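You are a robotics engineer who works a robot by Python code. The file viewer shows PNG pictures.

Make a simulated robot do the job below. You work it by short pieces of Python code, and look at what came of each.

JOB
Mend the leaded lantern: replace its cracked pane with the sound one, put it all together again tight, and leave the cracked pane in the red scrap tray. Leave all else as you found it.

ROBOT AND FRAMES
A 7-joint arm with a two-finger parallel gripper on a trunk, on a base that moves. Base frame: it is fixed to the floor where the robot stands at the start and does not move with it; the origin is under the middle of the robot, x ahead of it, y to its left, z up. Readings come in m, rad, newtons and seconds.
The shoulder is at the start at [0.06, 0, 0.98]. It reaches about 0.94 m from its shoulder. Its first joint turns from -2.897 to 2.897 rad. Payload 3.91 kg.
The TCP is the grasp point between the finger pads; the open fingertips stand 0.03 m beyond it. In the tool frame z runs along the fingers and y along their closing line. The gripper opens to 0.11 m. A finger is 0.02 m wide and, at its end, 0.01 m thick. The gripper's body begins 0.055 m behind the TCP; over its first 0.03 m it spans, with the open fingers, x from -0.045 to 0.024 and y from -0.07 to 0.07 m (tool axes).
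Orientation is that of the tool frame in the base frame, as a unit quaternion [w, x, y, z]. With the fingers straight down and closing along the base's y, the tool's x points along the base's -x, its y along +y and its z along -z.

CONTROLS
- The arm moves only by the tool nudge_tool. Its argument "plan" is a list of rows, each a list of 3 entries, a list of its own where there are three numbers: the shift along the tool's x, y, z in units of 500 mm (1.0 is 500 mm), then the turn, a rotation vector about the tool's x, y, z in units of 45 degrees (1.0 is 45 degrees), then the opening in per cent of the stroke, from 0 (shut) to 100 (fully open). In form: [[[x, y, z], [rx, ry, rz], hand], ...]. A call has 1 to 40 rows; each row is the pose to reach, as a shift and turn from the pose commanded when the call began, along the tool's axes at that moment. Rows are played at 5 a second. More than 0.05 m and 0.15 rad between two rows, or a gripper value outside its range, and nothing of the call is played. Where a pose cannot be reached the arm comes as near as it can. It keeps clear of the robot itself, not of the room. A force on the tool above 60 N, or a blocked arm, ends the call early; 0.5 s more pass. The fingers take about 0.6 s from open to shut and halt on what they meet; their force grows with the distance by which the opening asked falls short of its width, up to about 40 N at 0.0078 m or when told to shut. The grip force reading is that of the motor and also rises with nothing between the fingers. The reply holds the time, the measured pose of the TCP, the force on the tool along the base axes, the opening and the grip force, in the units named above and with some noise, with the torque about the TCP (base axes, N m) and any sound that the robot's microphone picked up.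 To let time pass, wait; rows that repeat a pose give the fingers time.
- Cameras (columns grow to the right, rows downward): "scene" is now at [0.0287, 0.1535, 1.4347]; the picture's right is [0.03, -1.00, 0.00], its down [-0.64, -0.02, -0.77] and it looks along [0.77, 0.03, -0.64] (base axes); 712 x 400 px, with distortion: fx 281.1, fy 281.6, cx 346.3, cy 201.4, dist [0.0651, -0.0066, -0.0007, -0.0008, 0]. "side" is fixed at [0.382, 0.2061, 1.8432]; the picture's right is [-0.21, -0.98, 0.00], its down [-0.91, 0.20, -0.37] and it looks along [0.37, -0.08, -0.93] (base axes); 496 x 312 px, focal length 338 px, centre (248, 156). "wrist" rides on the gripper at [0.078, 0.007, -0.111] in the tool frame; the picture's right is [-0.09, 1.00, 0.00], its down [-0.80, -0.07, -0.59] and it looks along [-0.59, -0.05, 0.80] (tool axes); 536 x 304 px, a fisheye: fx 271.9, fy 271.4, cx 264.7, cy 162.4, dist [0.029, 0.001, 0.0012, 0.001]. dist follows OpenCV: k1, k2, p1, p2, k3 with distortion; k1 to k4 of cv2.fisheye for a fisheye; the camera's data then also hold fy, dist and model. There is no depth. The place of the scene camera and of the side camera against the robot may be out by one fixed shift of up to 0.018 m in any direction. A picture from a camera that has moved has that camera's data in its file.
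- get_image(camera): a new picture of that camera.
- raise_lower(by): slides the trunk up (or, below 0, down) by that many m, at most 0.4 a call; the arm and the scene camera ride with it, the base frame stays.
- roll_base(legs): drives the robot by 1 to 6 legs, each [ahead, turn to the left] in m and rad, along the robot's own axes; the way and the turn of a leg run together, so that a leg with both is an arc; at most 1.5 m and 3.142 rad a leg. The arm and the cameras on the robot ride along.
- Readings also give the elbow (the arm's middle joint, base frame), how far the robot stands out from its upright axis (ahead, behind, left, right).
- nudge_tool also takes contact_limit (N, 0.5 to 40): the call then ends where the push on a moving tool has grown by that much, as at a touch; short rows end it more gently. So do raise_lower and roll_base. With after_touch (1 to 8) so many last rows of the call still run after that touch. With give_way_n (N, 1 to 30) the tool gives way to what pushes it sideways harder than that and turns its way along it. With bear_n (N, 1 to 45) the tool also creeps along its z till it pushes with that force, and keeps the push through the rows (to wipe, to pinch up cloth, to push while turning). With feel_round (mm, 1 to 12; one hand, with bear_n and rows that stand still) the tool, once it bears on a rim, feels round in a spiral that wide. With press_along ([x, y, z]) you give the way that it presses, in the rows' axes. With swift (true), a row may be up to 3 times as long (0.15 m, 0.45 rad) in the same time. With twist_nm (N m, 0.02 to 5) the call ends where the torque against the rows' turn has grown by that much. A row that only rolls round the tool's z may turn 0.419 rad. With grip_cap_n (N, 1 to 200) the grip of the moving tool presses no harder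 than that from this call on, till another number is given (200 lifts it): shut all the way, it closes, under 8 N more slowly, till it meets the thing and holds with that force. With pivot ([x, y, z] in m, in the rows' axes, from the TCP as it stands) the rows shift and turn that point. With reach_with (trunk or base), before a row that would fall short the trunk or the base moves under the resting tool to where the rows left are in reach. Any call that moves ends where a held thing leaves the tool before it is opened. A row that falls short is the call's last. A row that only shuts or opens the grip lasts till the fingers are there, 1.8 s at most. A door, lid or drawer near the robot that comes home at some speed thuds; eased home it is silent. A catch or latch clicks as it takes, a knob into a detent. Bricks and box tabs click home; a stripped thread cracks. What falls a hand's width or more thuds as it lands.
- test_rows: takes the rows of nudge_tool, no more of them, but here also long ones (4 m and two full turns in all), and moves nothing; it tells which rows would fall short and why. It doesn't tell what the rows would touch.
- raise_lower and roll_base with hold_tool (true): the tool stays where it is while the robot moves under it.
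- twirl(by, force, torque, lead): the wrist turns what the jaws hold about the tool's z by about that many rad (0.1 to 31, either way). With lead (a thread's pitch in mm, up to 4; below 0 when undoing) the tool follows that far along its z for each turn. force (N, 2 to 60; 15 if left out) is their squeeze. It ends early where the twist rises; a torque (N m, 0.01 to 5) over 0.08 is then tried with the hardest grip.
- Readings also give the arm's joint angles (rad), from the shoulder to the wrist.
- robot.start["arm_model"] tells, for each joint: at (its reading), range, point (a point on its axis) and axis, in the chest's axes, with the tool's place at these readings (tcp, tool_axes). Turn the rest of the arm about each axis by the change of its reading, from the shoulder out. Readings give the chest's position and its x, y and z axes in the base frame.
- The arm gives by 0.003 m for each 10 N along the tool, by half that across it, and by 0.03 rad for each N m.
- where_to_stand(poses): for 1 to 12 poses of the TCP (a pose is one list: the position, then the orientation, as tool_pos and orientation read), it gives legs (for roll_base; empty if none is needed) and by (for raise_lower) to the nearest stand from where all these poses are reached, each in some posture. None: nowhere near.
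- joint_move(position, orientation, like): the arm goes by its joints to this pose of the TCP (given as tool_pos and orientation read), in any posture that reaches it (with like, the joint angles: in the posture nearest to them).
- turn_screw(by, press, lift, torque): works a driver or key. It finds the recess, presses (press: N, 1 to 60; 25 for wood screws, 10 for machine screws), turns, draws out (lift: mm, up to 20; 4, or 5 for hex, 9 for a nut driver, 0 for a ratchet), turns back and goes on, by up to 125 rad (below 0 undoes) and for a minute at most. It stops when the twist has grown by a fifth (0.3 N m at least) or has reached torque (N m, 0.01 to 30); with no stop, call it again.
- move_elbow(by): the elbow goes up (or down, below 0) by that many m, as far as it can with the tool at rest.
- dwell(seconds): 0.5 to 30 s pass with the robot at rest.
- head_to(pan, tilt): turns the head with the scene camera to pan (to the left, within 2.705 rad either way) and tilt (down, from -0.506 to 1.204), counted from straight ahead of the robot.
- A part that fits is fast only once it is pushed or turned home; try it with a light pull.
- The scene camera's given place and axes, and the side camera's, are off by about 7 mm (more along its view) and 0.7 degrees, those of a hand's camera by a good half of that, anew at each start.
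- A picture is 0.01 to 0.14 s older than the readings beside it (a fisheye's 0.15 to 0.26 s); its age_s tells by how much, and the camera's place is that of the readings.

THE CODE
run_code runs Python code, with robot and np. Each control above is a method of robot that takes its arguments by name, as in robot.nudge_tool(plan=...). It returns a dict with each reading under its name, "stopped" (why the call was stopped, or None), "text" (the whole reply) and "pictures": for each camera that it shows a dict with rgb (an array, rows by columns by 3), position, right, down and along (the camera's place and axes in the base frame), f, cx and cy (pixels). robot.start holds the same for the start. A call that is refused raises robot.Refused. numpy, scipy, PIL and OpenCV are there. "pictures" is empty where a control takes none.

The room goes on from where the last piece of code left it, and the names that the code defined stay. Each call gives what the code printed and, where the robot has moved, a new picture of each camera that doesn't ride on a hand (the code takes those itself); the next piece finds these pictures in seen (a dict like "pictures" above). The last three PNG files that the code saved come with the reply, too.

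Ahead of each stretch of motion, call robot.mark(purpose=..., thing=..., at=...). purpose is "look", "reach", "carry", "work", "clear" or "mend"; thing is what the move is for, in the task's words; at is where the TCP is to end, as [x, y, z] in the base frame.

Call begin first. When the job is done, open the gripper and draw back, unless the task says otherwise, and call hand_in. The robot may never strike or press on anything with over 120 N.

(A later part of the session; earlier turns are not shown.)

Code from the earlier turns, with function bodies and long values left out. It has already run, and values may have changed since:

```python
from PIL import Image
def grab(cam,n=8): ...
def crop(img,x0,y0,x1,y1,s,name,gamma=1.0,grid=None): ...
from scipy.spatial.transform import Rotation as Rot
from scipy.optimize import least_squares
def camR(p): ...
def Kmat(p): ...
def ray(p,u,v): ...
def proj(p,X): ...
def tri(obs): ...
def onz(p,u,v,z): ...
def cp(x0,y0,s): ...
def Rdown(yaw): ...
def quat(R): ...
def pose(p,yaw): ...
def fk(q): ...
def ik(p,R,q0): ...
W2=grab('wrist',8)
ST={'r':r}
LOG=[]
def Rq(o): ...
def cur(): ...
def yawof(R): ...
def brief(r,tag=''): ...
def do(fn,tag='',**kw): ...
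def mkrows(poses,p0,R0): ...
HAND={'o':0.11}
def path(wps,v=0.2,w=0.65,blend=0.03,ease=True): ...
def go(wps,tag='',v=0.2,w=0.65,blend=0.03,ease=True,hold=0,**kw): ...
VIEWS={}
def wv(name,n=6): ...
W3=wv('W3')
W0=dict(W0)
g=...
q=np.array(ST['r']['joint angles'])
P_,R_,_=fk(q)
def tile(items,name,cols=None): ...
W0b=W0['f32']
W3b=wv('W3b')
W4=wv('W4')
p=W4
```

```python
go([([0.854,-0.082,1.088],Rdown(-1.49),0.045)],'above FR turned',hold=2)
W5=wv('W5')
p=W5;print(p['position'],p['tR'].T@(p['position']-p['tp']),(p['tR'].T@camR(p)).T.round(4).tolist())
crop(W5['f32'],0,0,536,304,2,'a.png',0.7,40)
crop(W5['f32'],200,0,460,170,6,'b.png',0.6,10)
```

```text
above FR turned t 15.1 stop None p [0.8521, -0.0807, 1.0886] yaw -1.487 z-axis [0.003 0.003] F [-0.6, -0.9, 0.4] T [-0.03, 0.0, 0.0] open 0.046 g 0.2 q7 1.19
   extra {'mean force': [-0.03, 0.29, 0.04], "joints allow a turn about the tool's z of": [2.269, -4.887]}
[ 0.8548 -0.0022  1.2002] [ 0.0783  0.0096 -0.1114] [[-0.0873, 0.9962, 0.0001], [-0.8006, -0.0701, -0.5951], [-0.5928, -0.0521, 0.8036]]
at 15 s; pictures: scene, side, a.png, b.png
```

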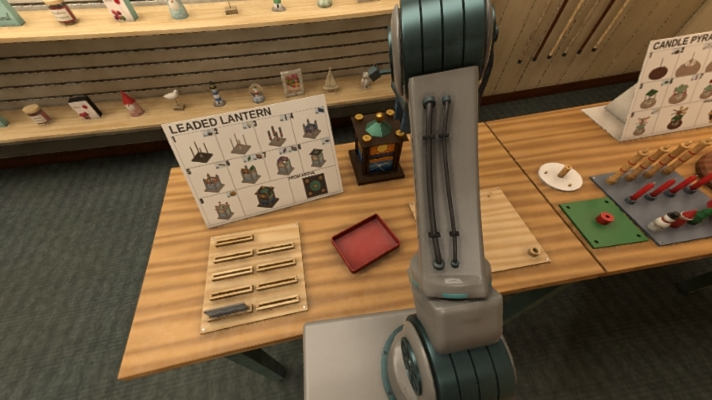

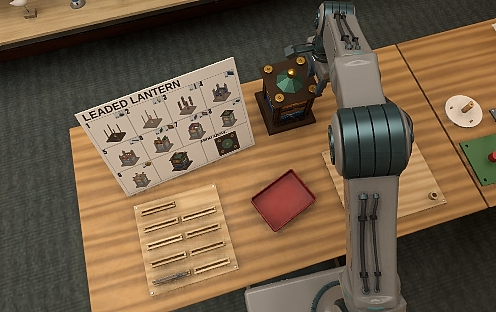

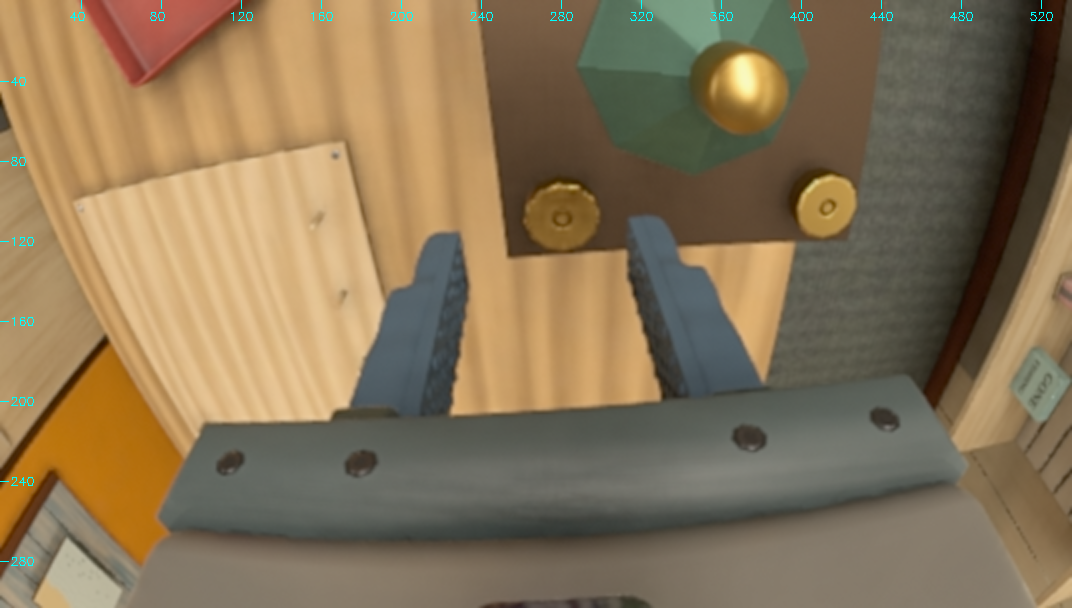

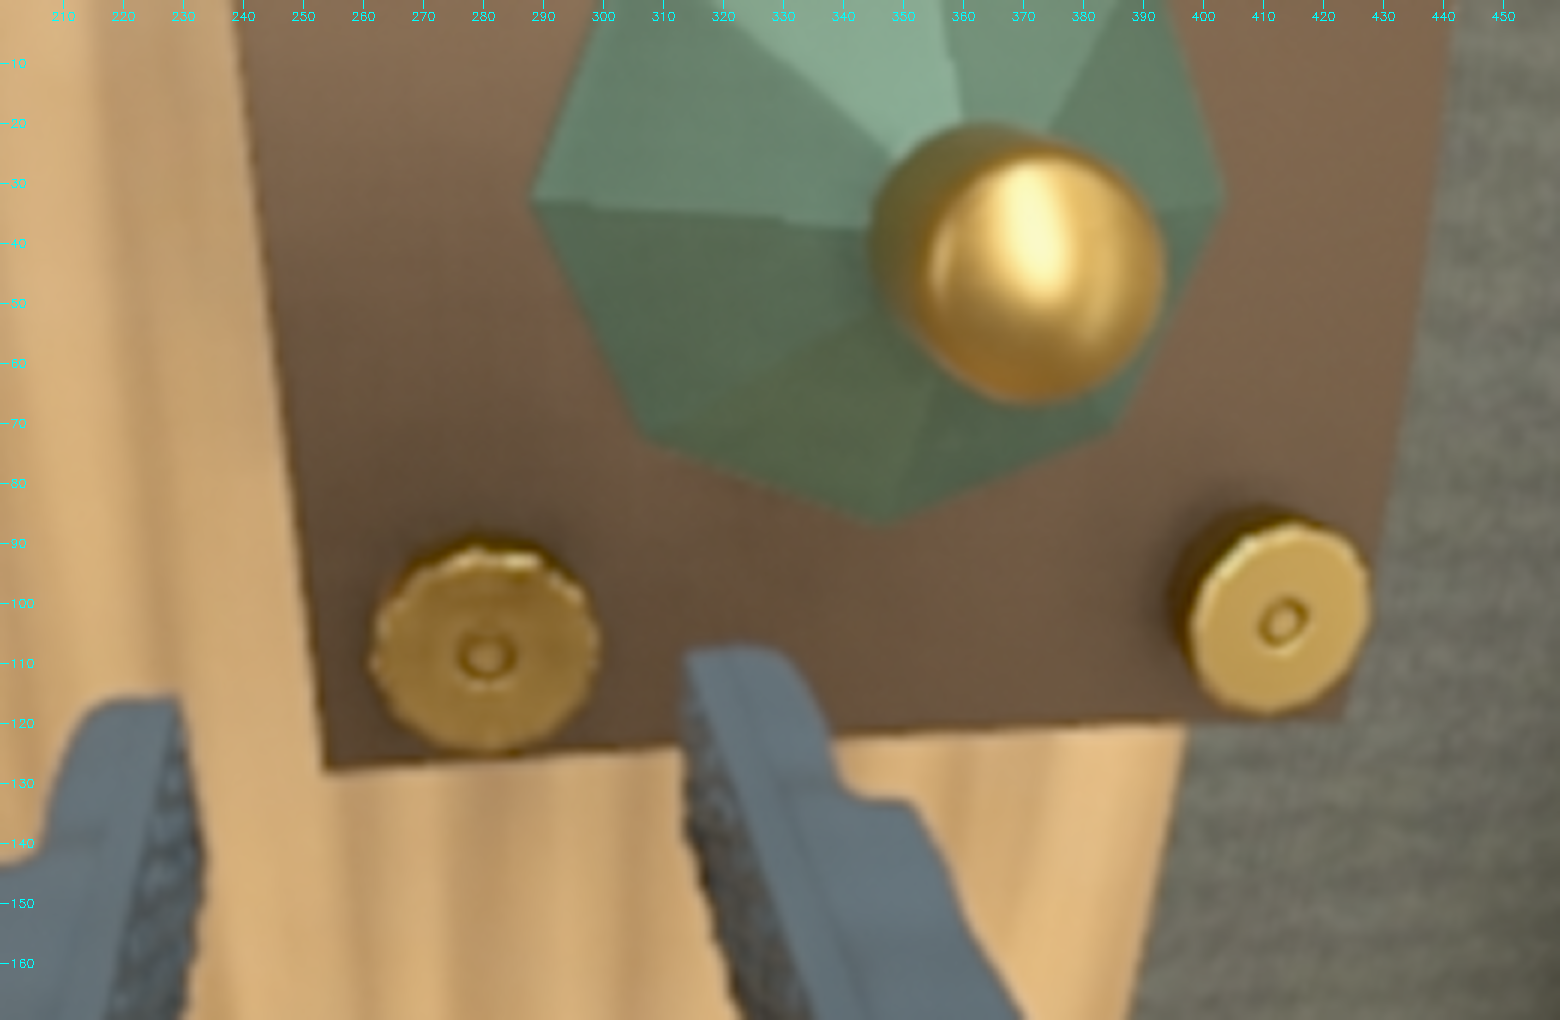

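```python
from scipy.ndimage import map_coordinates, gaussian_filter
def symc(p,u,v,rad=6):
    g=gaussian_filter(p['f32'].mean(2),0.5)
    yy,xx=np.mgrid[-rad:rad+.1:.5,-rad:rad+.1:.5]; m=xx**2+yy**2<=rad*rad; xx=xx[m];yy=yy[m]
    def f(c):
        d=map_coordinates(g,[c[1]+yy,c[0]+xx],order=3,mode='nearest')-map_coordinates(g,[c[1]-yy,c[0]-xx],order=3,mode='nearest')
        A=np.stack([xx,yy],1); return d-A@np.linalg.lstsq(A,d,rcond=None)[0]
    return tuple(least_squares(f,[u,v],diff_step=None,x_scale=1,method='lm').x)
c4=cp(200,40,6);c5=cp(200,0,6);c2=cp(255,105,8);c2b=cp(105,0,6);h2=cp(0,0,2)
OBS={'W4':{'nutFR':symc(W4,*c4(413,358)),'nutFL':symc(W4,*c4(1146,319)),'nutBR':symc(W4,*c4(463,928)),'roofFR':c4(235,178),'roofFL':c4(1256,134),'roofBR':c4(347,972),
   'dF':c4(772,349),'dFR':c4(569,443),'dR':c4(493,616),'dFL':c4(966,419),'dL':c4(1023,584),'dBR':c4(574,767)},
 'W5':{'nutFR':symc(W5,*c5(486,656)),'nutBR':symc(W5,*c5(1283,621)),'roofFR':c5(324,772),'roofBR':c5(1343,720),'dF':c5(528,201),'dFR':c5(641,437),'dR':c5(881,526),'dBR':c5(1112,433),'dB':c5(1227,199),
   'boardBL':symc(W5,*h2(336,155),3),'boardFL':h2(82,208)},
 'W3b':{'nutFR':symc(W3b,254.6,141.4),'roofFR':(231.7,116.7),'roofFL':(369.2,107.5)},
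 'W2':{'nutFR':c2(287,641),'nutFL':c2(691,584),'roofFR':c2(193,543),'roofFL':c2(764,467),'dF':c2(486,603),'boardBL':c2b(992,523),'boardBR':c2b(284,656),'boardFR':c2b(82,62),'socket':c2b(144,102),'rackBR':h2(845,144)},
 'W0':{'boardFL':h2(521,212),'boardFR':h2(225,268),'socket':h2(250,291),'rackFR':h2(916,171)}}
print(OBS)
crop(W3b['f32'],220,45,380,205,7,'a.png',0.6,10)
crop(W3b['f32'],50,0,110,50,8,'b.png',0.9,10)
```

```text
{'W4': {'nutFR': (np.float64(268.2625340582148), np.float64(99.35623305959336)), 'nutFL': (np.float64(390.535536090384), np.float64(92.91444988240488)), 'nutBR': (np.float64(276.8321748729147), np.float64(194.21141353881242)), 'roofFR': (238.66666666666666, 69.16666666666667), 'roofFL': (408.83333333333337, 61.83333333333333), 'roofBR': (257.3333333333333, 201.5), 'dF': (328.16666666666663, 97.66666666666666), 'dFR': (294.3333333333333, 113.33333333333333), 'dR': (281.6666666666667, 142.16666666666669), 'dFL': (360.5, 109.33333333333333), 'dL': (370.0, 136.83333333333331), 'dBR': (295.1666666666667, 167.33333333333331)}, 'W5': {'nutFR': (np.float64(280.64325528563114), np.float64(108.95047172269894)), 'nutBR': (np.float64(413.3197024351165), np.float64(103.1565068896102)), 'roofFR': (253.5, 128.16666666666666), 'roofBR': (423.33333333333337, 119.5), 'dF': (287.5, 33.0), 'dFR': (306.3333333333333, 72.33333333333333), 'dR': (346.33333333333337, 87.16666666666667), 'dBR': (384.83333333333337, 71.66666666666667), 'dB': (404.0, 32.666666666666664), 'boardBL': (np.float64(167.118638054044), np.float64(77.64186996850324)), 'boardFL': (40.5, 103.5)}, 'W3b': {'nutFR': (np.float64(254.66749782450654), np.float64(141.3401884975193)), 'roofFR': (231.7, 116.7), 'roofFL': (369.2, 107.5)}, 'W2': {'nutFR': (290.375, 184.625), 'nutFL': (340.875, 177.5), 'roofFR':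 (278.625, 172.375), 'roofFL': (350.0, 162.875), 'dF': (315.25, 179.875), 'boardBL': (269.83333333333337, 86.66666666666667), 'boardBR': (151.83333333333334, 108.83333333333333), 'boardFR': (118.16666666666667, 9.833333333333334), 'socket': (128.5, 16.5), 'rackBR': (422.0, 71.5)}, 'W0': {'boardFL': (260.0, 105.5), 'boardFR': (112.0, 133.5), 'socket': (124.5, 145.0), 'rackFR': (457.5, 85.0)}}
at 15 s; pictures: a.png, b.png
```

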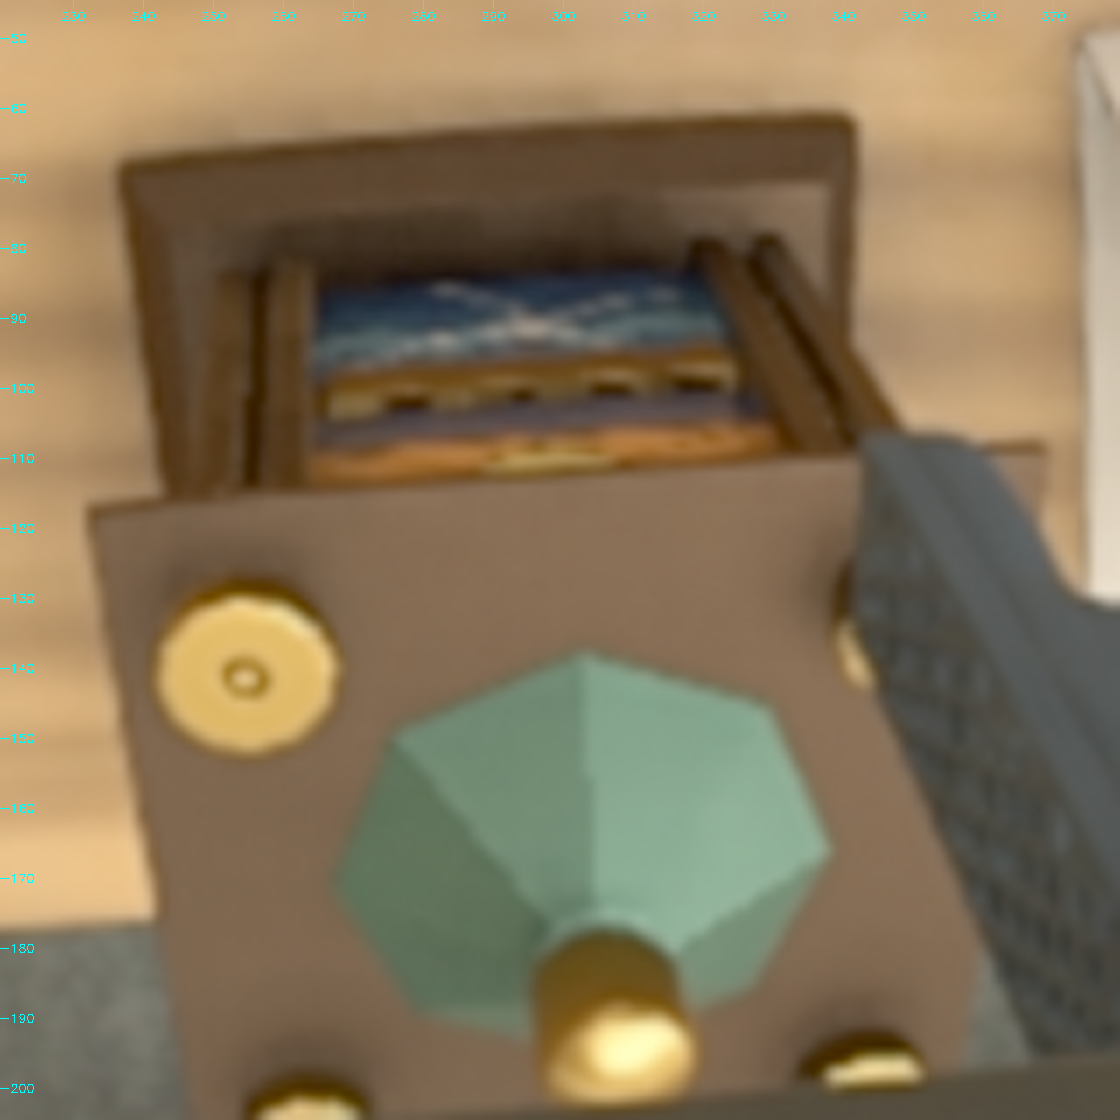

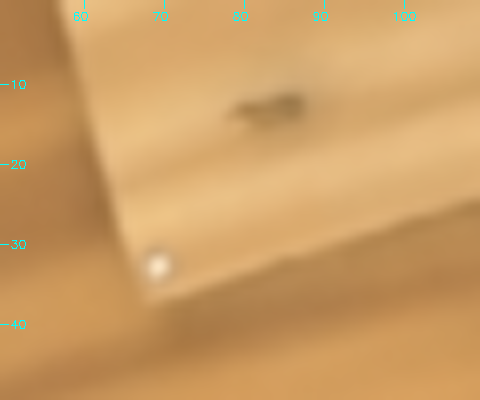

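```python
c3=cp(220,45,7)
OBS['W3b'].update({'dF':c3(583,650),'dFR':c3(392,738),'dR':c3(331,880),'dFL':c3(772,708),'dL':c3(833,851),'roofFR':c3(87,508),'roofFL':c3(1048,442),'boardBR':(69.2,32.7)})
FING=[(0.11,-1,1,176.0,121.0),(0.11,-1,-1,183.5,147.3),(0.11,1,1,367.7,105.8),(0.11,1,-1,365.0,133),(0.0797,-1,1,200.3,118.3),(0.0797,-1,-1,206.6,145.5),(0.0797,1,1,342.5,106.5),(0.0797,1,-1,341,134),
(0.0548,-1,1,221.3,115.8),(0.0548,-1,-1,226.8,144.2),(0.0548,1,1,321,108),(0.046,-1,1,229.5,115.2),(0.046,-1,-1,234,143.2),(0.046,1,1,313.3,108.2)]
T0=np.array([0.078,0.007,-0.111]); 
RC0=Rot.from_matrix(np.array([VIEWS[n]['tR'].T@camR(VIEWS[n]) for n in ('W0','W3b','W4','W5')])).mean().as_matrix()
def toolpose(p,hyp):
    if hyp=='read': return p['tp'],p['tR']
    R=Rot.from_matrix(camR(p)).as_matrix()@RC0.T; return p['position']-R@T0,R
def mkcam(p,tp,tR,d):
    q=dict(p); R=tR@RC0@Rot.from_rotvec(d[3:6]).as_matrix(); q['position']=tp+tR@(T0+d[:3]); q['right'],q['down'],q['along']=R.T; return q
def lantern(L):
    cx,cy,yaw,a,b,rd,zr,zn=L; c,s=np.cos(yaw),np.sin(yaw)
    f=lambda x,y,z:np.array([cx+c*x-s*y,cy+s*x+c*y,z]); D={}
    for k,(x,y) in {'FR':(-1,-1),'FL':(-1,1),'BR':(1,-1),'BL':(1,1)}.items():
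        D['nut'+k]=f(a*x,a*y,zn);D['roof'+k]=f(b*x,b*y,zr)
    for i,k in enumerate(['B','BL','L','FL','F','FR','R','BR']): D['d'+k]=f(rd*np.cos(i*np.pi/4),rd*np.sin(i*np.pi/4),zr)
    return D
def BA(hyp,jit=0.0005,jr=0.001,verbose=True,fing=True):
    names=list(OBS); L0=[0.9,-0.03,0.08,0.048,0.066,0.037,1.025,1.037]
    free=sorted({k for n in names for k in OBS[n] if k not in lantern(L0) and sum(k in OBS[m] for m in names)>1})
    X0=[tri([(VIEWS[n],*OBS[n][k]) for n in names if k in OBS[n]])[0] for k in free]
    x0=np.r_[np.zeros(6),L0,0.0095,0,0.03,np.zeros(6*len(names)),np.ravel(X0)]
    def un(x):
        pts=lantern(x[6:14]); o=17+6*len(names)
        for i,k in enumerate(free): pts[k]=x[o+3*i:o+3*i+3]
        return pts
    def f(x,det=False):
        d=x[:6];pts=un(x);res=[d[:3]/0.005,d[3:]/0.008,[(x[14]-0.0095)/0.001,x[15]/0.0005,(x[16]-0.03)/0.002]];D={}
        for i,n in enumerate(names):
            j=x[17+6*i:23+6*i];tp,tR=toolpose(VIEWS[n],hyp); k_=4 if n=='W2' else 1
            c=mkcam(VIEWS[n],tp+j[:3],Rot.from_rotvec(j[3:]).as_matrix()@tR,d); res+= [j[:3]/jit/k_,j[3:]/jr/k_]
            ks=[k for k in OBS[n] if k in pts]; e=proj(c,[pts[k] for k in ks])-np.array([OBS[n][k] for k in ks]); res.append(e.ravel()/0.4);D[n]=(np.sqrt((e**2).mean()).round(2),(j[:3]*1000).round(1),(j[3:]*1000).round(1))
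        if fing:
            c=mkcam(W4,np.zeros(3),np.eye(3),d); e=proj(c,[[sx*x[14],sy*(o/2+x[15]),x[16]] for o,sy,sx,u,v in FING])-np.array([q[3:] for q in FING]); res.append(e.ravel()/0.6);D['f']=np.sqrt((e**2).mean())
        return D if det else np.concatenate(res)
    s=least_squares(f,x0,x_scale='jac',loss='soft_l1',f_scale=2.0); x=s.x
    if verbose:
        print(hyp,'cost',round(s.cost,1),'d',x[:6],'L',x[6:14],'fing',x[14:17])
        for k,v in f(x,True).items(): print('  ',k,v)
        pts=un(x); print('  ',{k:pts[k].round(4).tolist() for k in ['nutFR']+free})
    return x,un(x)
for hyp in('cam','read'):
    BA(hyp); BA(hyp,fing=False)
print(toolpose(W5,'cam')[0],W5['tp'])
```

```text
cam cost 39.2 d [-0.0041 -0.0044  0.0039  0.0079 -0.0028  0.0044] L [ 0.9081 -0.0321  0.0726  0.0503  0.0723  0.0421  1.0091  1.0235] fing [0.0092 0.0004 0.0294]
   W4 (np.float64(0.4), array([0.5, 0.6, 0.2]), array([ 0.3, -0.1,  0.2]))
   W5 (np.float64(0.27), array([-0.2, -0.1,  0.2]), array([-0.2,  0.1,  0. ]))
   W3b (np.float64(0.5), array([-0.3, -0.6, -0.6]), array([-0.4,  0.5, -0.2]))
   W2 (np.float64(0.3), array([0.1, 0.1, 1.5]), array([ 2.2, -1.9, -0.5]))
   W0 (np.float64(0.05), array([-0.,  0.,  0.]), array([ 0.,  0., -0.]))
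   f 0.27208427282619174
   {'nutFR': [0.8615, -0.0859, 1.0235], 'boardBL': [0.7206, -0.1117, 0.8566], 'boardBR': [0.7402, -0.3953, 0.8586], 'boardFL': [0.4768, -0.1291, 0.8543], 'boardFR': [0.4972, -0.4153, 0.8538], 'socket': [0.5175, -0.3874, 0.868]}
cam cost 35.5 d [-0.0048 -0.0044  0.0002  0.0084 -0.0035  0.0039] L [ 0.9078 -0.0325  0.0727  0.0501  0.0719  0.0419  1.0137  1.0281] fing [0.0095 0.     0.03  ]
   W4 (np.float64(0.39), array([0.3, 0.6, 0.2]), array([ 0.3, -0. ,  0.2]))
   W5 (np.float64(0.27), array([-0. , -0. ,  0.3]), array([-0.2, -0. ,  0. ]))
   W3b (np.float64(0.51), array([-0.3, -0.7, -0.7]), array([-0.5,  0.5, -0.2]))
   W2 (np.float64(0.27), array([0.4, 0.2, 1.7]), array([ 2.4, -2.1, -0.7]))
   W0 (np.float64(0.04), array([-0.,  0.,  0.]), array([ 0.,  0., -0.]))
   {'nutFR': [0.8615, -0.0861, 1.0281], 'boardBL': [0.7209, -0.1119, 0.8614], 'boardBR': [0.7408, -0.3953, 0.8628], 'boardFL': [0.4771, -0.1294, 0.8586], 'boardFR': [0.4978, -0.4158, 0.8573], 'socket': [0.5182, -0.3879, 0.8714]}
read cost 38.4 d [-0.0037 -0.005   0.0032  0.0086  0.0011  0.0037] L [ 0.9047 -0.0317  0.074   0.0493  0.0708  0.0413  1.0134  1.0275] fing [0.0093 0.0006 0.0295]
   W4 (np.float64(0.39), array([-0.1, -0.4,  0.1]), array([-0.2,  0.1,  0. ]))
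   W5 (np.float64(0.28), array([ 0.2, -0.1,  0.2]), array([-0.2,  0.1,  0. ]))
   W3b (np.float64(0.51), array([-0.2,  0.5, -0.5]), array([0. , 0.4, 0.2]))
   W2 (np.float64(0.24), array([1.3, 0.2, 3.4]), array([ 1.6, -2.4, -1. ]))
   W0 (np.float64(0.04), array([ 0. ,  0.1, -0. ]), array([ 0.1, -0. ,  0.1]))
   f 0.26823435907073295
   {'nutFR': [0.8592, -0.0845, 1.0275], 'boardBL': [0.7204, -0.1107, 0.8607], 'boardBR': [0.7419, -0.3935, 0.8586], 'boardFL': [0.4759, -0.1292, 0.8543], 'boardFR': [0.4993, -0.4174, 0.8493], 'socket': [0.5198, -0.3893, 0.8636]}
read cost 33.7 d [-0.003  -0.0042 -0.0004  0.0076  0.0003  0.0003] L [ 0.9049 -0.031   0.077   0.0495  0.0712  0.0415  1.0158  1.03  ] fing [0.0095 0.     0.03  ]
   W4 (np.float64(0.39), array([ 0.2, -0.5,  0.1]), array([-0.1,  0.1, -0. ]))
   W5 (np.float64(0.27), array([-0. ,  0. ,  0.2]), array([-0.1,  0.1,  0. ]))
   W3b (np.float64(0.51), array([-0.2,  0.5, -0.4]), array([0.1, 0.4, 0.1]))
   W2 (np.float64(0.25), array([1. , 0.1, 3.1]), array([ 2.1, -2.7, -1.2]))
   W0 (np.float64(0.04), array([ 0., -0., -0.]), array([-0., -0.,  0.]))
   {'nutFR': [0.8593, -0.0842, 1.03], 'boardBL': [0.7199, -0.1107, 0.8639], 'boardBR': [0.7421, -0.3936, 0.863], 'boardFL': [0.4753, -0.1294, 0.8586], 'boardFR': [0.4995, -0.4176, 0.8539], 'socket': [0.5199, -0.3894, 0.8681]}
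[ 0.8548 -0.0801  1.0889] [ 0.8521 -0.0807  1.0886]
at 15 s; pictures: none, as the robot has not moved
```

```python
xA,ptsA=BA('cam',verbose=False); xB,ptsB=BA('read',verbose=False)
p0,R0=cur()
go([(p0+[0.0069,-0.0045,-0.029],Rdown(-1.49),0.04)],'at FR top',v=0.06,hold=2)
W6=wv('W6')
p=W6;print(toolpose(p,'cam')[0],p['tp'])
crop(W6['f32'],200,0,460,190,6,'b.png',0.6,10)
```

```text
at FR top t 16.7 stop None p [0.8609, -0.0853, 1.0596] yaw -1.487 z-axis [ 0.002 -0.004] F [0.2, 0.1, 0.6] T [0.04, -0.02, -0.02] open 0.0404 g 0.1 q7 1.183
   extra {'mean force': [0.05, -0.48, 0.23], "joints allow a turn about the tool's z of": [2.269, -4.887]}
[ 0.8605 -0.0845  1.0625] [ 0.8609 -0.0853  1.0596]
at 17 s; pictures: scene, side, b.png
```

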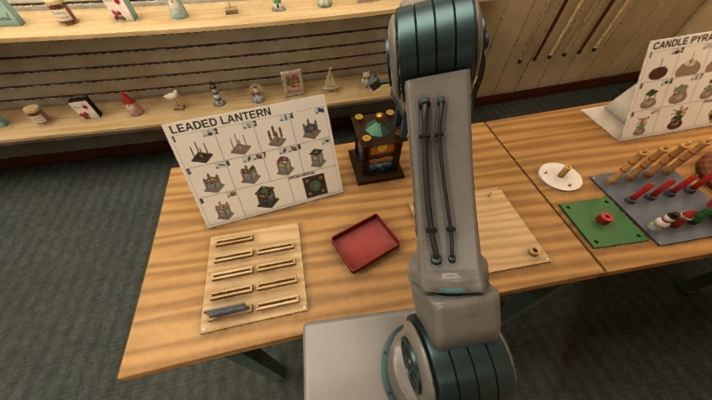

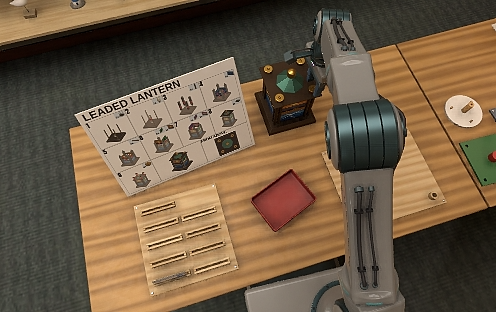

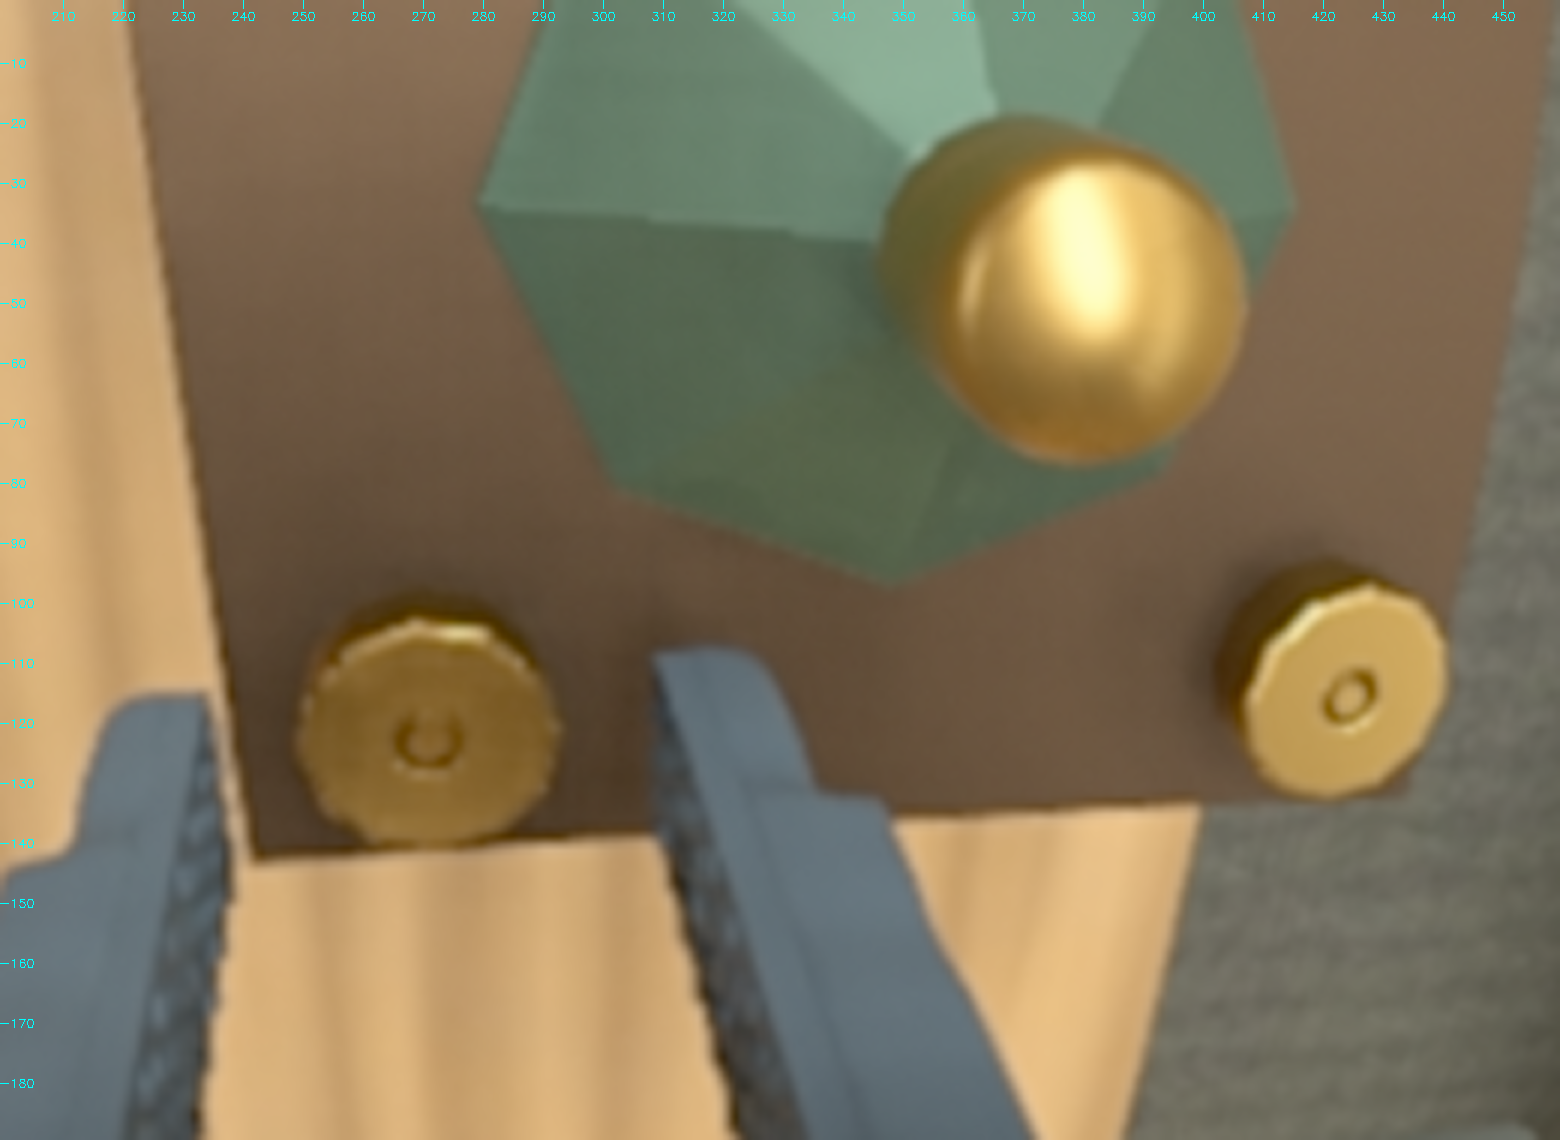

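```python
OBS['W6']={'nutFR':symc(W6,*c5(428,738)),'nutBR':symc(W6,*c5(1349,696)),'roofFR':c5(251,865),'roofBR':c5(1408,794),'dF':c5(476,205),'dFR':c5(615,490),'dR':c5(893,586),'dBR':c5(1164,479),'dB':c5(1298,206)}
FING+= [(0.0404,-1,1,*c5(210,690)),(0.0404,1,1,*c5(652,654))]
xA,ptsA=BA('cam',jit=0.001); xB,ptsB=BA('read',jit=0.001)
for n in ('W3b','W4','W5','W6'):
    p=VIEWS[n]; a,Ra=toolpose(p,'cam'); print(n,(a-p['tp'])*1000,Rot.from_matrix(Ra@p['tR'].T).as_rotvec()*1000)
for t,l in LOG:
    P_,R_,_=fk(np.array(l['joint angles'])); print(t,l['joint angles'],l['chest position'],(P_+l['chest position']-l['tool_pos'])*1000)
```

```text
cam cost 48.5 d [-0.0037 -0.0043  0.0039  0.0057 -0.0031  0.0043] L [ 0.9069 -0.0325  0.0723  0.0499  0.0716  0.0419  1.0116  1.0255] fing [0.0092 0.0004 0.0294]
   W4 (np.float64(0.43), array([0.4, 0.9, 0.5]), array([0.2, 0.1, 0.1]))
   W5 (np.float64(0.26), array([-0.9, -0.6,  1. ]), array([-0.1,  0. , -0.2]))
   W3b (np.float64(0.51), array([-0. , -0.6, -0.8]), array([-0.2,  0.2, -0. ]))
   W2 (np.float64(0.26), array([0.3, 0.3, 2.2]), array([ 2.2, -0.6, -1.1]))
   W0 (np.float64(0.03), array([-0. , -0.1,  0. ]), array([-0.,  0., -0.]))
   W6 (np.float64(0.46), array([ 0.5,  0.4, -0.9]), array([-0.1,  0.1,  0.2]))
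   f 0.26857520058864115
   {'nutFR': [0.8607, -0.0858, 1.0255], 'boardBL': [0.7204, -0.1119, 0.8593], 'boardBR': [0.7412, -0.3964, 0.8573], 'boardFL': [0.4768, -0.1294, 0.8562], 'boardFR': [0.4973, -0.4151, 0.855], 'socket': [0.5177, -0.3873, 0.8692]}
read cost 48.1 d [-0.0036 -0.0047  0.0034  0.0067 -0.001   0.0036] L [ 0.9055 -0.0323  0.0731  0.0494  0.071   0.0415  1.0125  1.0263] fing [0.0093 0.0005 0.0294]
   W4 (np.float64(0.42), array([-0. , -1. , -0.2]), array([-0. ,  0.1, -0. ]))
   W5 (np.float64(0.26), array([ 0.9, -0.3,  0.2]), array([-0.2,  0. ,  0. ]))
   W3b (np.float64(0.52), array([-0.2,  0.2, -1. ]), array([-0.1,  0.2, -0. ]))
   W2 (np.float64(0.24), array([1.1, 0.3, 3.8]), array([ 2. , -0.3, -1.4]))
   W0 (np.float64(0.03), array([-0. ,  0.3, -0.1]), array([0.1, 0. , 0. ]))
   W6 (np.float64(0.47), array([-0.7,  0.7,  0.7]), array([-0.1,  0.1,  0.2]))
   f 0.2673388044076675
   {'nutFR': [0.8598, -0.0852, 1.0263], 'boardBL': [0.7204, -0.1115, 0.8601], 'boardBR': [0.7422, -0.3955, 0.8568], 'boardFL': [0.4761, -0.1296, 0.8549], 'boardFR': [0.4986, -0.4168, 0.8516], 'socket': [0.5191, -0.3889, 0.8657]}
W3b [-0.965   0.4738  1.5634] [ 1.1226  0.1092 -0.2287]
W4 [-0.5177 -2.2406  0.9107] [-1.9919  0.9648 -0.1127]
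W5 [2.6587 0.5778 0.325 ] [0.5659 0.0507 1.7526]
W6 [-0.365   0.7575  2.9046] [0.2967 0.7615 0.2056]
approach [0.143, 0.408, 0.01, 1.602, -0.009, 1.127, -0.204] [0.2157, -0.0004, 1.1369] [-1.2976 -1.7172 -0.373 ]
dwell [0.143, 0.408, 0.012, 1.602, -0.009, 1.127, -0.204] [0.2156, -0.0004, 1.1369] [-0.9696 -0.7838 -0.4702]
above FR [0.154, 0.609, 0.01, 1.386, -0.003, 1.148, -0.218] [0.2156, -0.0003, 1.1369] [-0.5078 -2.4836 -0.6079]
above FR turned [-0.072, 0.654, -0.332, 1.417, 0.225, 1.107, 1.19] [0.2157, -0.0003, 1.1369] [ 1.2171 -1.3212 -0.1106]
at FR top [-0.061, 0.705, -0.325, 1.412, 0.234, 1.063, 1.183] [0.2156, -0.0006, 1.1369] [-0.5503 -1.2974  0.6525]
at 17 s; pictures: none, as the robot has not moved
```

```python
p0,R0=cur(); Rg=Rdown(-1.49)
ps=[(p0+[-0.0003*min(k/3,1),-0.001*min(k/3,1),-0.003*k],Rg,0.04) for k in range(1,9)]
ps+=[(ps[-1][0]+[0,0,0.003],Rg,0.04)]*3
r=do(robot.nudge_tool,'touch roof',plan=mkrows(ps,p0,R0),contact_limit=2.0,after_touch=3)
print(r['text'])
W7=wv('W7')
p=W7;print(toolpose(p,'cam')[0],p['tp'])
crop(W7['f32'],200,0,460,190,6,'b.png',0.6,10)
```

```text
touch roof t 19.4 stop None p [0.8592, -0.0873, 1.0437] yaw -1.487 z-axis [ 0.002 -0.004] F [0.3, -0.6, 0.5] T [-0.01, 0.0, 0.02] open 0.0404 g 0.0 q7 1.175
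   extra {"joints allow a turn about the tool's z of": [2.269, -4.887], 'a touch in row 8; it went on from row 9': ''}
clock: 19.4
tool_pos: [0.8592, -0.0873, 1.0437]
orientation: [0.002, 0.677, 0.736, -0.001]
ft_force: [0.3, -0.6, 0.5]
ft_torque: [-0.01, 0.0, 0.02]
opening: 0.0404
gripper_force: 0.0
joint angles: [-0.056, 0.724, -0.319, 1.428, 0.241, 1.028, 1.175]
elbow: [0.5544, 0.0061, 1.3981]
joints allow a turn about the tool's z of: [2.269, -4.887]
a touch in row 8; it went on from row 9
trunk travel left (down, up): [-0.582, 0.028]
robot x, y, heading: [0.2173, -0.0015, 0.001]
stands out: [0.703, 0.25, 0.258, 0.258]
chest position: [0.2157, -0.0004, 1.1369]
chest axes: [[1.0, 0.0012, -0.0001], [-0.0012, 1.0, -0.0001], [0.0001, 0.0001, 1.0]]
head pan, tilt: [-0.122, 0.918]
[ 0.8611 -0.0862  1.0459] [ 0.8592 -0.0873  1.0437]
at 19 s; pictures: scene, side, b.png
```

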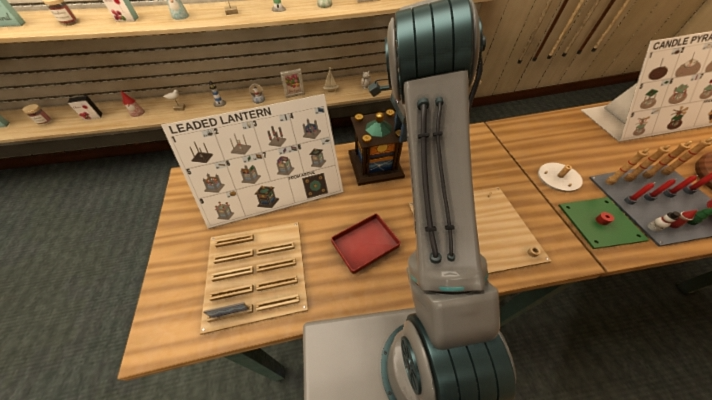

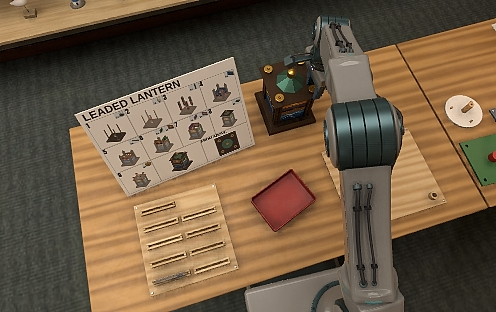

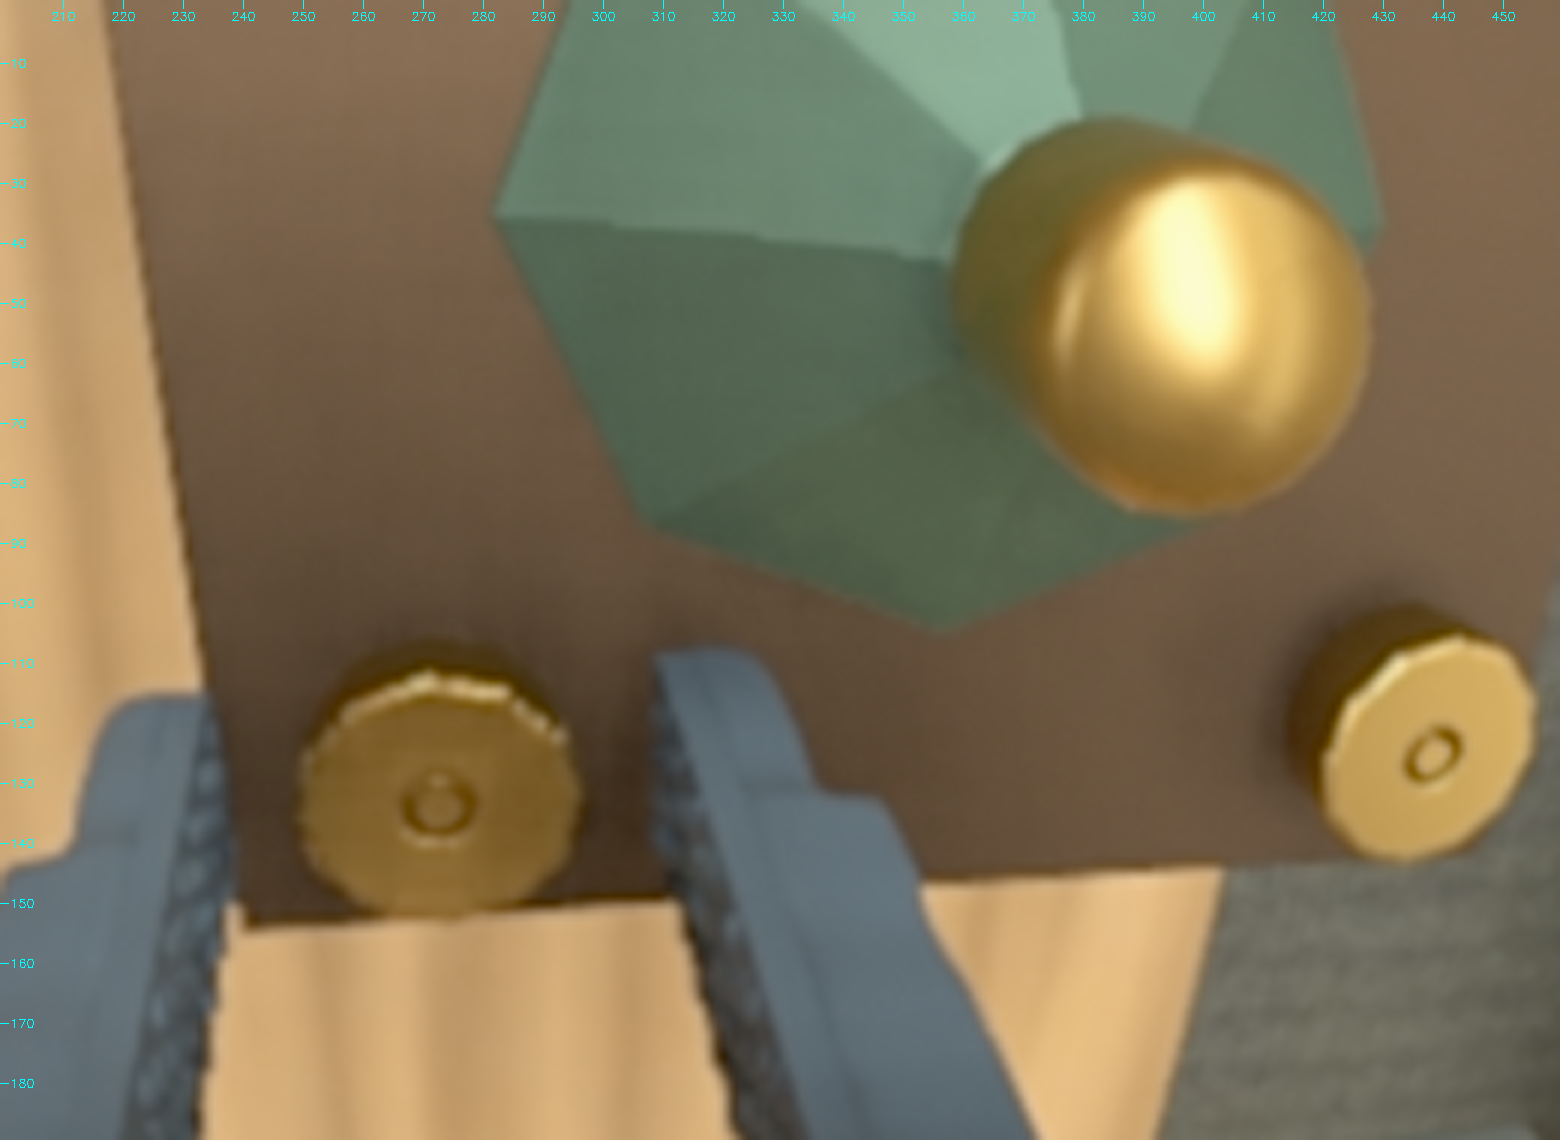

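```python
OBS['W7']={'nutFR':symc(W7,*c5(439,803)),'nutBR':symc(W7,*c5(1433,754)),'roofFR':c5(243,931),'dF':c5(492,215),'dFR':c5(645,524),'dR':c5(946,633),'dB':c5(1384,217)}
_tp=toolpose
def toolpose(p,hyp='mid'):
    if hyp!='mid': return _tp(p,hyp)
    a,Ra=_tp(p,'cam');b,Rb=_tp(p,'read'); return (a+b)/2,Rot.from_matrix(np.array([Ra,Rb])).mean().as_matrix()
xM,ptsM=BA('mid',jit=0.0006)
for i,n in enumerate(OBS):
    j=xM[17+6*i:23+6*i]; tp,tR=toolpose(VIEWS[n]); tp=tp+j[:3]; tR=Rot.from_rotvec(j[3:]).as_matrix()@tR
    print(n,tp,'nut in tool',tR.T@(ptsM['nutFR']-tp), 'tip over roof',tp[2]-0.03-xM[12])
```

```text
mid cost 53.9 d [-0.0036 -0.0044  0.0035  0.0062 -0.0023  0.0037] L [ 0.9061 -0.0324  0.0731  0.0497  0.0713  0.0417  1.0122  1.0259] fing [0.0093 0.0005 0.0294]
   W4 (np.float64(0.43), array([ 0.2, -0.1,  0.1]), array([0.1, 0.1, 0. ]))
   W5 (np.float64(0.27), array([ 0. , -0.6,  0.5]), array([-0.3, -0. , -0.1]))
   W3b (np.float64(0.52), array([-0.2, -0.2, -0.6]), array([-0.2,  0.3, -0.1]))
   W2 (np.float64(0.25), array([0.6, 0.3, 2.6]), array([ 2. , -1.1, -1. ]))
   W0 (np.float64(0.03), array([ 0. ,  0.1, -0. ]), array([0.1, 0. , 0. ]))
   W6 (np.float64(0.46), array([-0.1,  0.5, -0.1]), array([-0.1,  0.2,  0.3]))
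   W7 (np.float64(0.38), array([0. , 0.2, 0. ]), array([ 0.1,  0.1, -0. ]))
   f 0.2676124203569082
   {'nutFR': [0.8602, -0.0856, 1.0259], 'boardBL': [0.7204, -0.1117, 0.8599], 'boardBR': [0.7415, -0.3954, 0.8583], 'boardFL': [0.4764, -0.1296, 0.8557], 'boardFR': [0.4982, -0.4163, 0.853], 'socket': [0.5187, -0.3884, 0.8672]}
W4 [ 0.8524 -0.0842  1.1137] nut in tool [-0.0077 -0.0022  0.0878] tip over roof 0.07145707234900067
W5 [ 0.8535 -0.081   1.0892] nut in tool [-0.0053  0.0062  0.0633] tip over roof 0.04702950516493831
W3b [ 0.7904 -0.0697  1.1519] nut in tool [-0.0682 -0.0207  0.1262] tip over roof 0.1096597183260446
W2 [ 0.5871 -0.1077  1.3176] nut in tool [-0.2736  0.0207  0.2913] tip over roof 0.2753846357100833
W0 [ 0.37   -0.1079  1.1547] nut in tool [-0.4904  0.0216  0.1282] tip over roof 0.11245176438617888
W6 [ 0.8606 -0.0845  1.0609] nut in tool [-0.0009 -0.0005  0.0351] tip over roof 0.018735971909339177
W7 [ 0.8602 -0.0866  1.0448] nut in tool [0.0011 0.0001 0.0189] tip over roof 0.002613232226837736
at 19 s; pictures: none, as the robot has not moved
```

```python
robot.mark(purpose='work',thing='front right thumb nut: unscrew',at=[0.860,-0.086,1.055])
r=do(robot.nudge_tool,'centre',plan=[[[0.0008/0.5,0,0],[0,0,0],0.033/0.11*100]]); HAND['o']=0.033
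r=do(robot.twirl,'twirl1',by=-6.28,force=20,torque=0.6,lead=-1.5)
print(r['text'])
W8=wv('W8')
p=W8;print(toolpose(p,'cam')[0],p['tp'])
crop(W8['f32'],200,0,460,190,6,'b.png',0.6,10)
```

```text
centre t 20.1 stop None p [0.8602, -0.0849, 1.0457] yaw -1.493 z-axis [-0.     0.003] F [-0.2, 0.3, 0.2] T [0.0, 0.01, -0.01] open 0.0336 g 0.1 q7 1.178
   extra {"joints allow a turn about the tool's z of": [2.269, -4.887]}
twirl1 t 41.8 stop None p [0.8599, -0.0843, 1.0451] yaw 1.646 z-axis [0.001 0.001] F [-0.3, -0.5, 0.1] T [0.02, -0.01, 0.0] open 0.0391 g 0.0 q7 -1.59
   extra {'mean force': [-0.21, 0.0, 0.02], 'fingers rolled': -6.283, 'strokes': 3}
clock: 41.8
tool_pos: [0.8599, -0.0843, 1.0451]
orientation: [-0.001, 0.733, -0.68, 0.0]
ft_force: [-0.3, -0.5, 0.1]
mean force: [-0.21, 0.0, 0.02]
ft_torque: [0.02, -0.01, 0.0]
opening: 0.0391
gripper_force: 0.0
joint angles: [0.393, 0.731, 0.387, 1.431, -0.295, 1.037, -1.59]
elbow: [0.5414, -0.0909, 1.3977]
trunk travel left (down, up): [-0.582, 0.028]
robot x, y, heading: [0.2174, -0.0015, 0.001]
stands out: [0.702, 0.25, 0.258, 0.258]
chest position: [0.2156, -0.0004, 1.1369]
chest axes: [[1.0, 0.0012, -0.0001], [-0.0012, 1.0, 0.0], [0.0001, 0.0, 1.0]]
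head pan, tilt: [-0.122, 0.918]
fingers rolled: -6.283
strokes: 3
[ 0.8609 -0.0862  1.0472] [ 0.8599 -0.0843  1.0451]
at 42 s; pictures: scene, side, b.png
```

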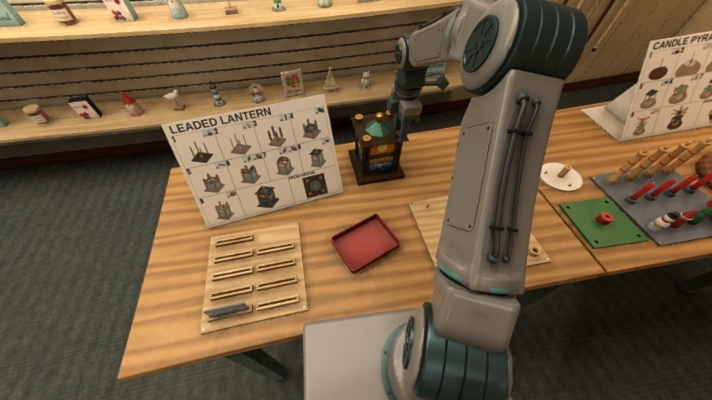

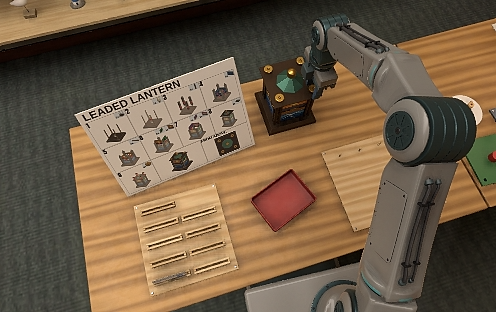

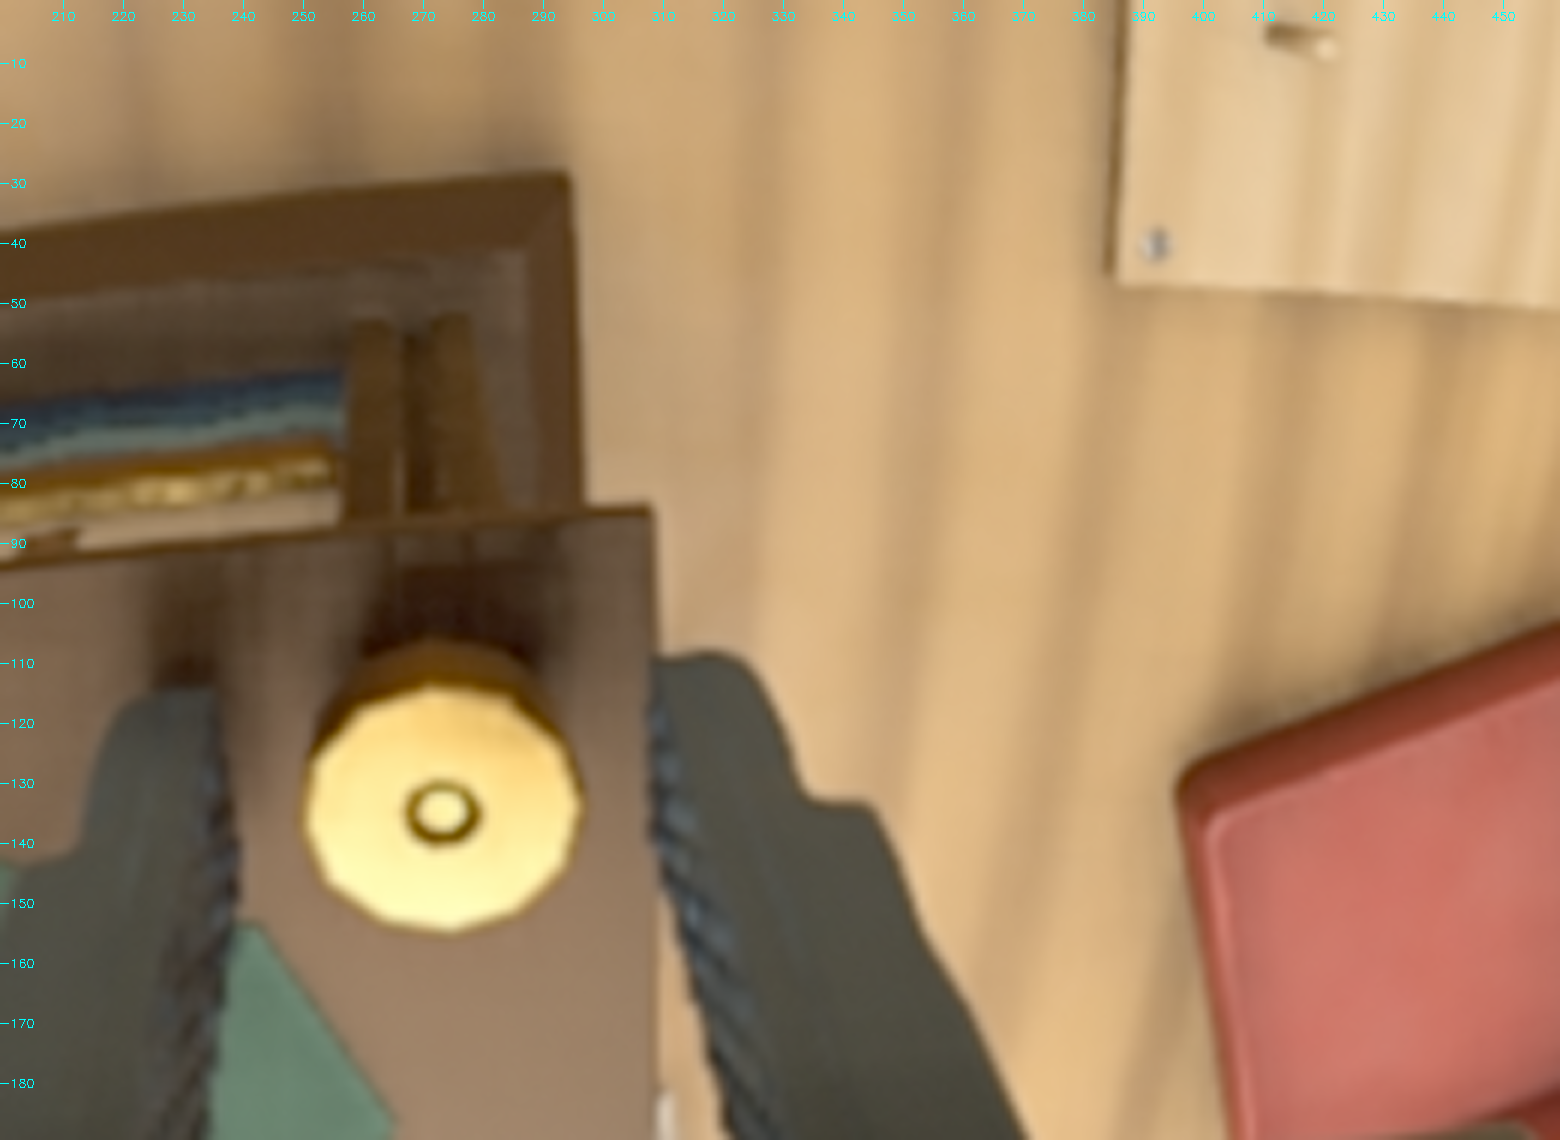

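```python
crop(W8['f32'],0,0,536,304,2,'a.png',0.7,40)
crop(W8['f32'],70,60,330,210,6,'b.png',0.6,10)
tile([(W7['f32'],240,100,305,165,10,0.6),(W8['f32'],240,100,305,165,10,0.6)],'c.png')
```

```text
at 42 s; pictures: a.png, b.png, c.png
```

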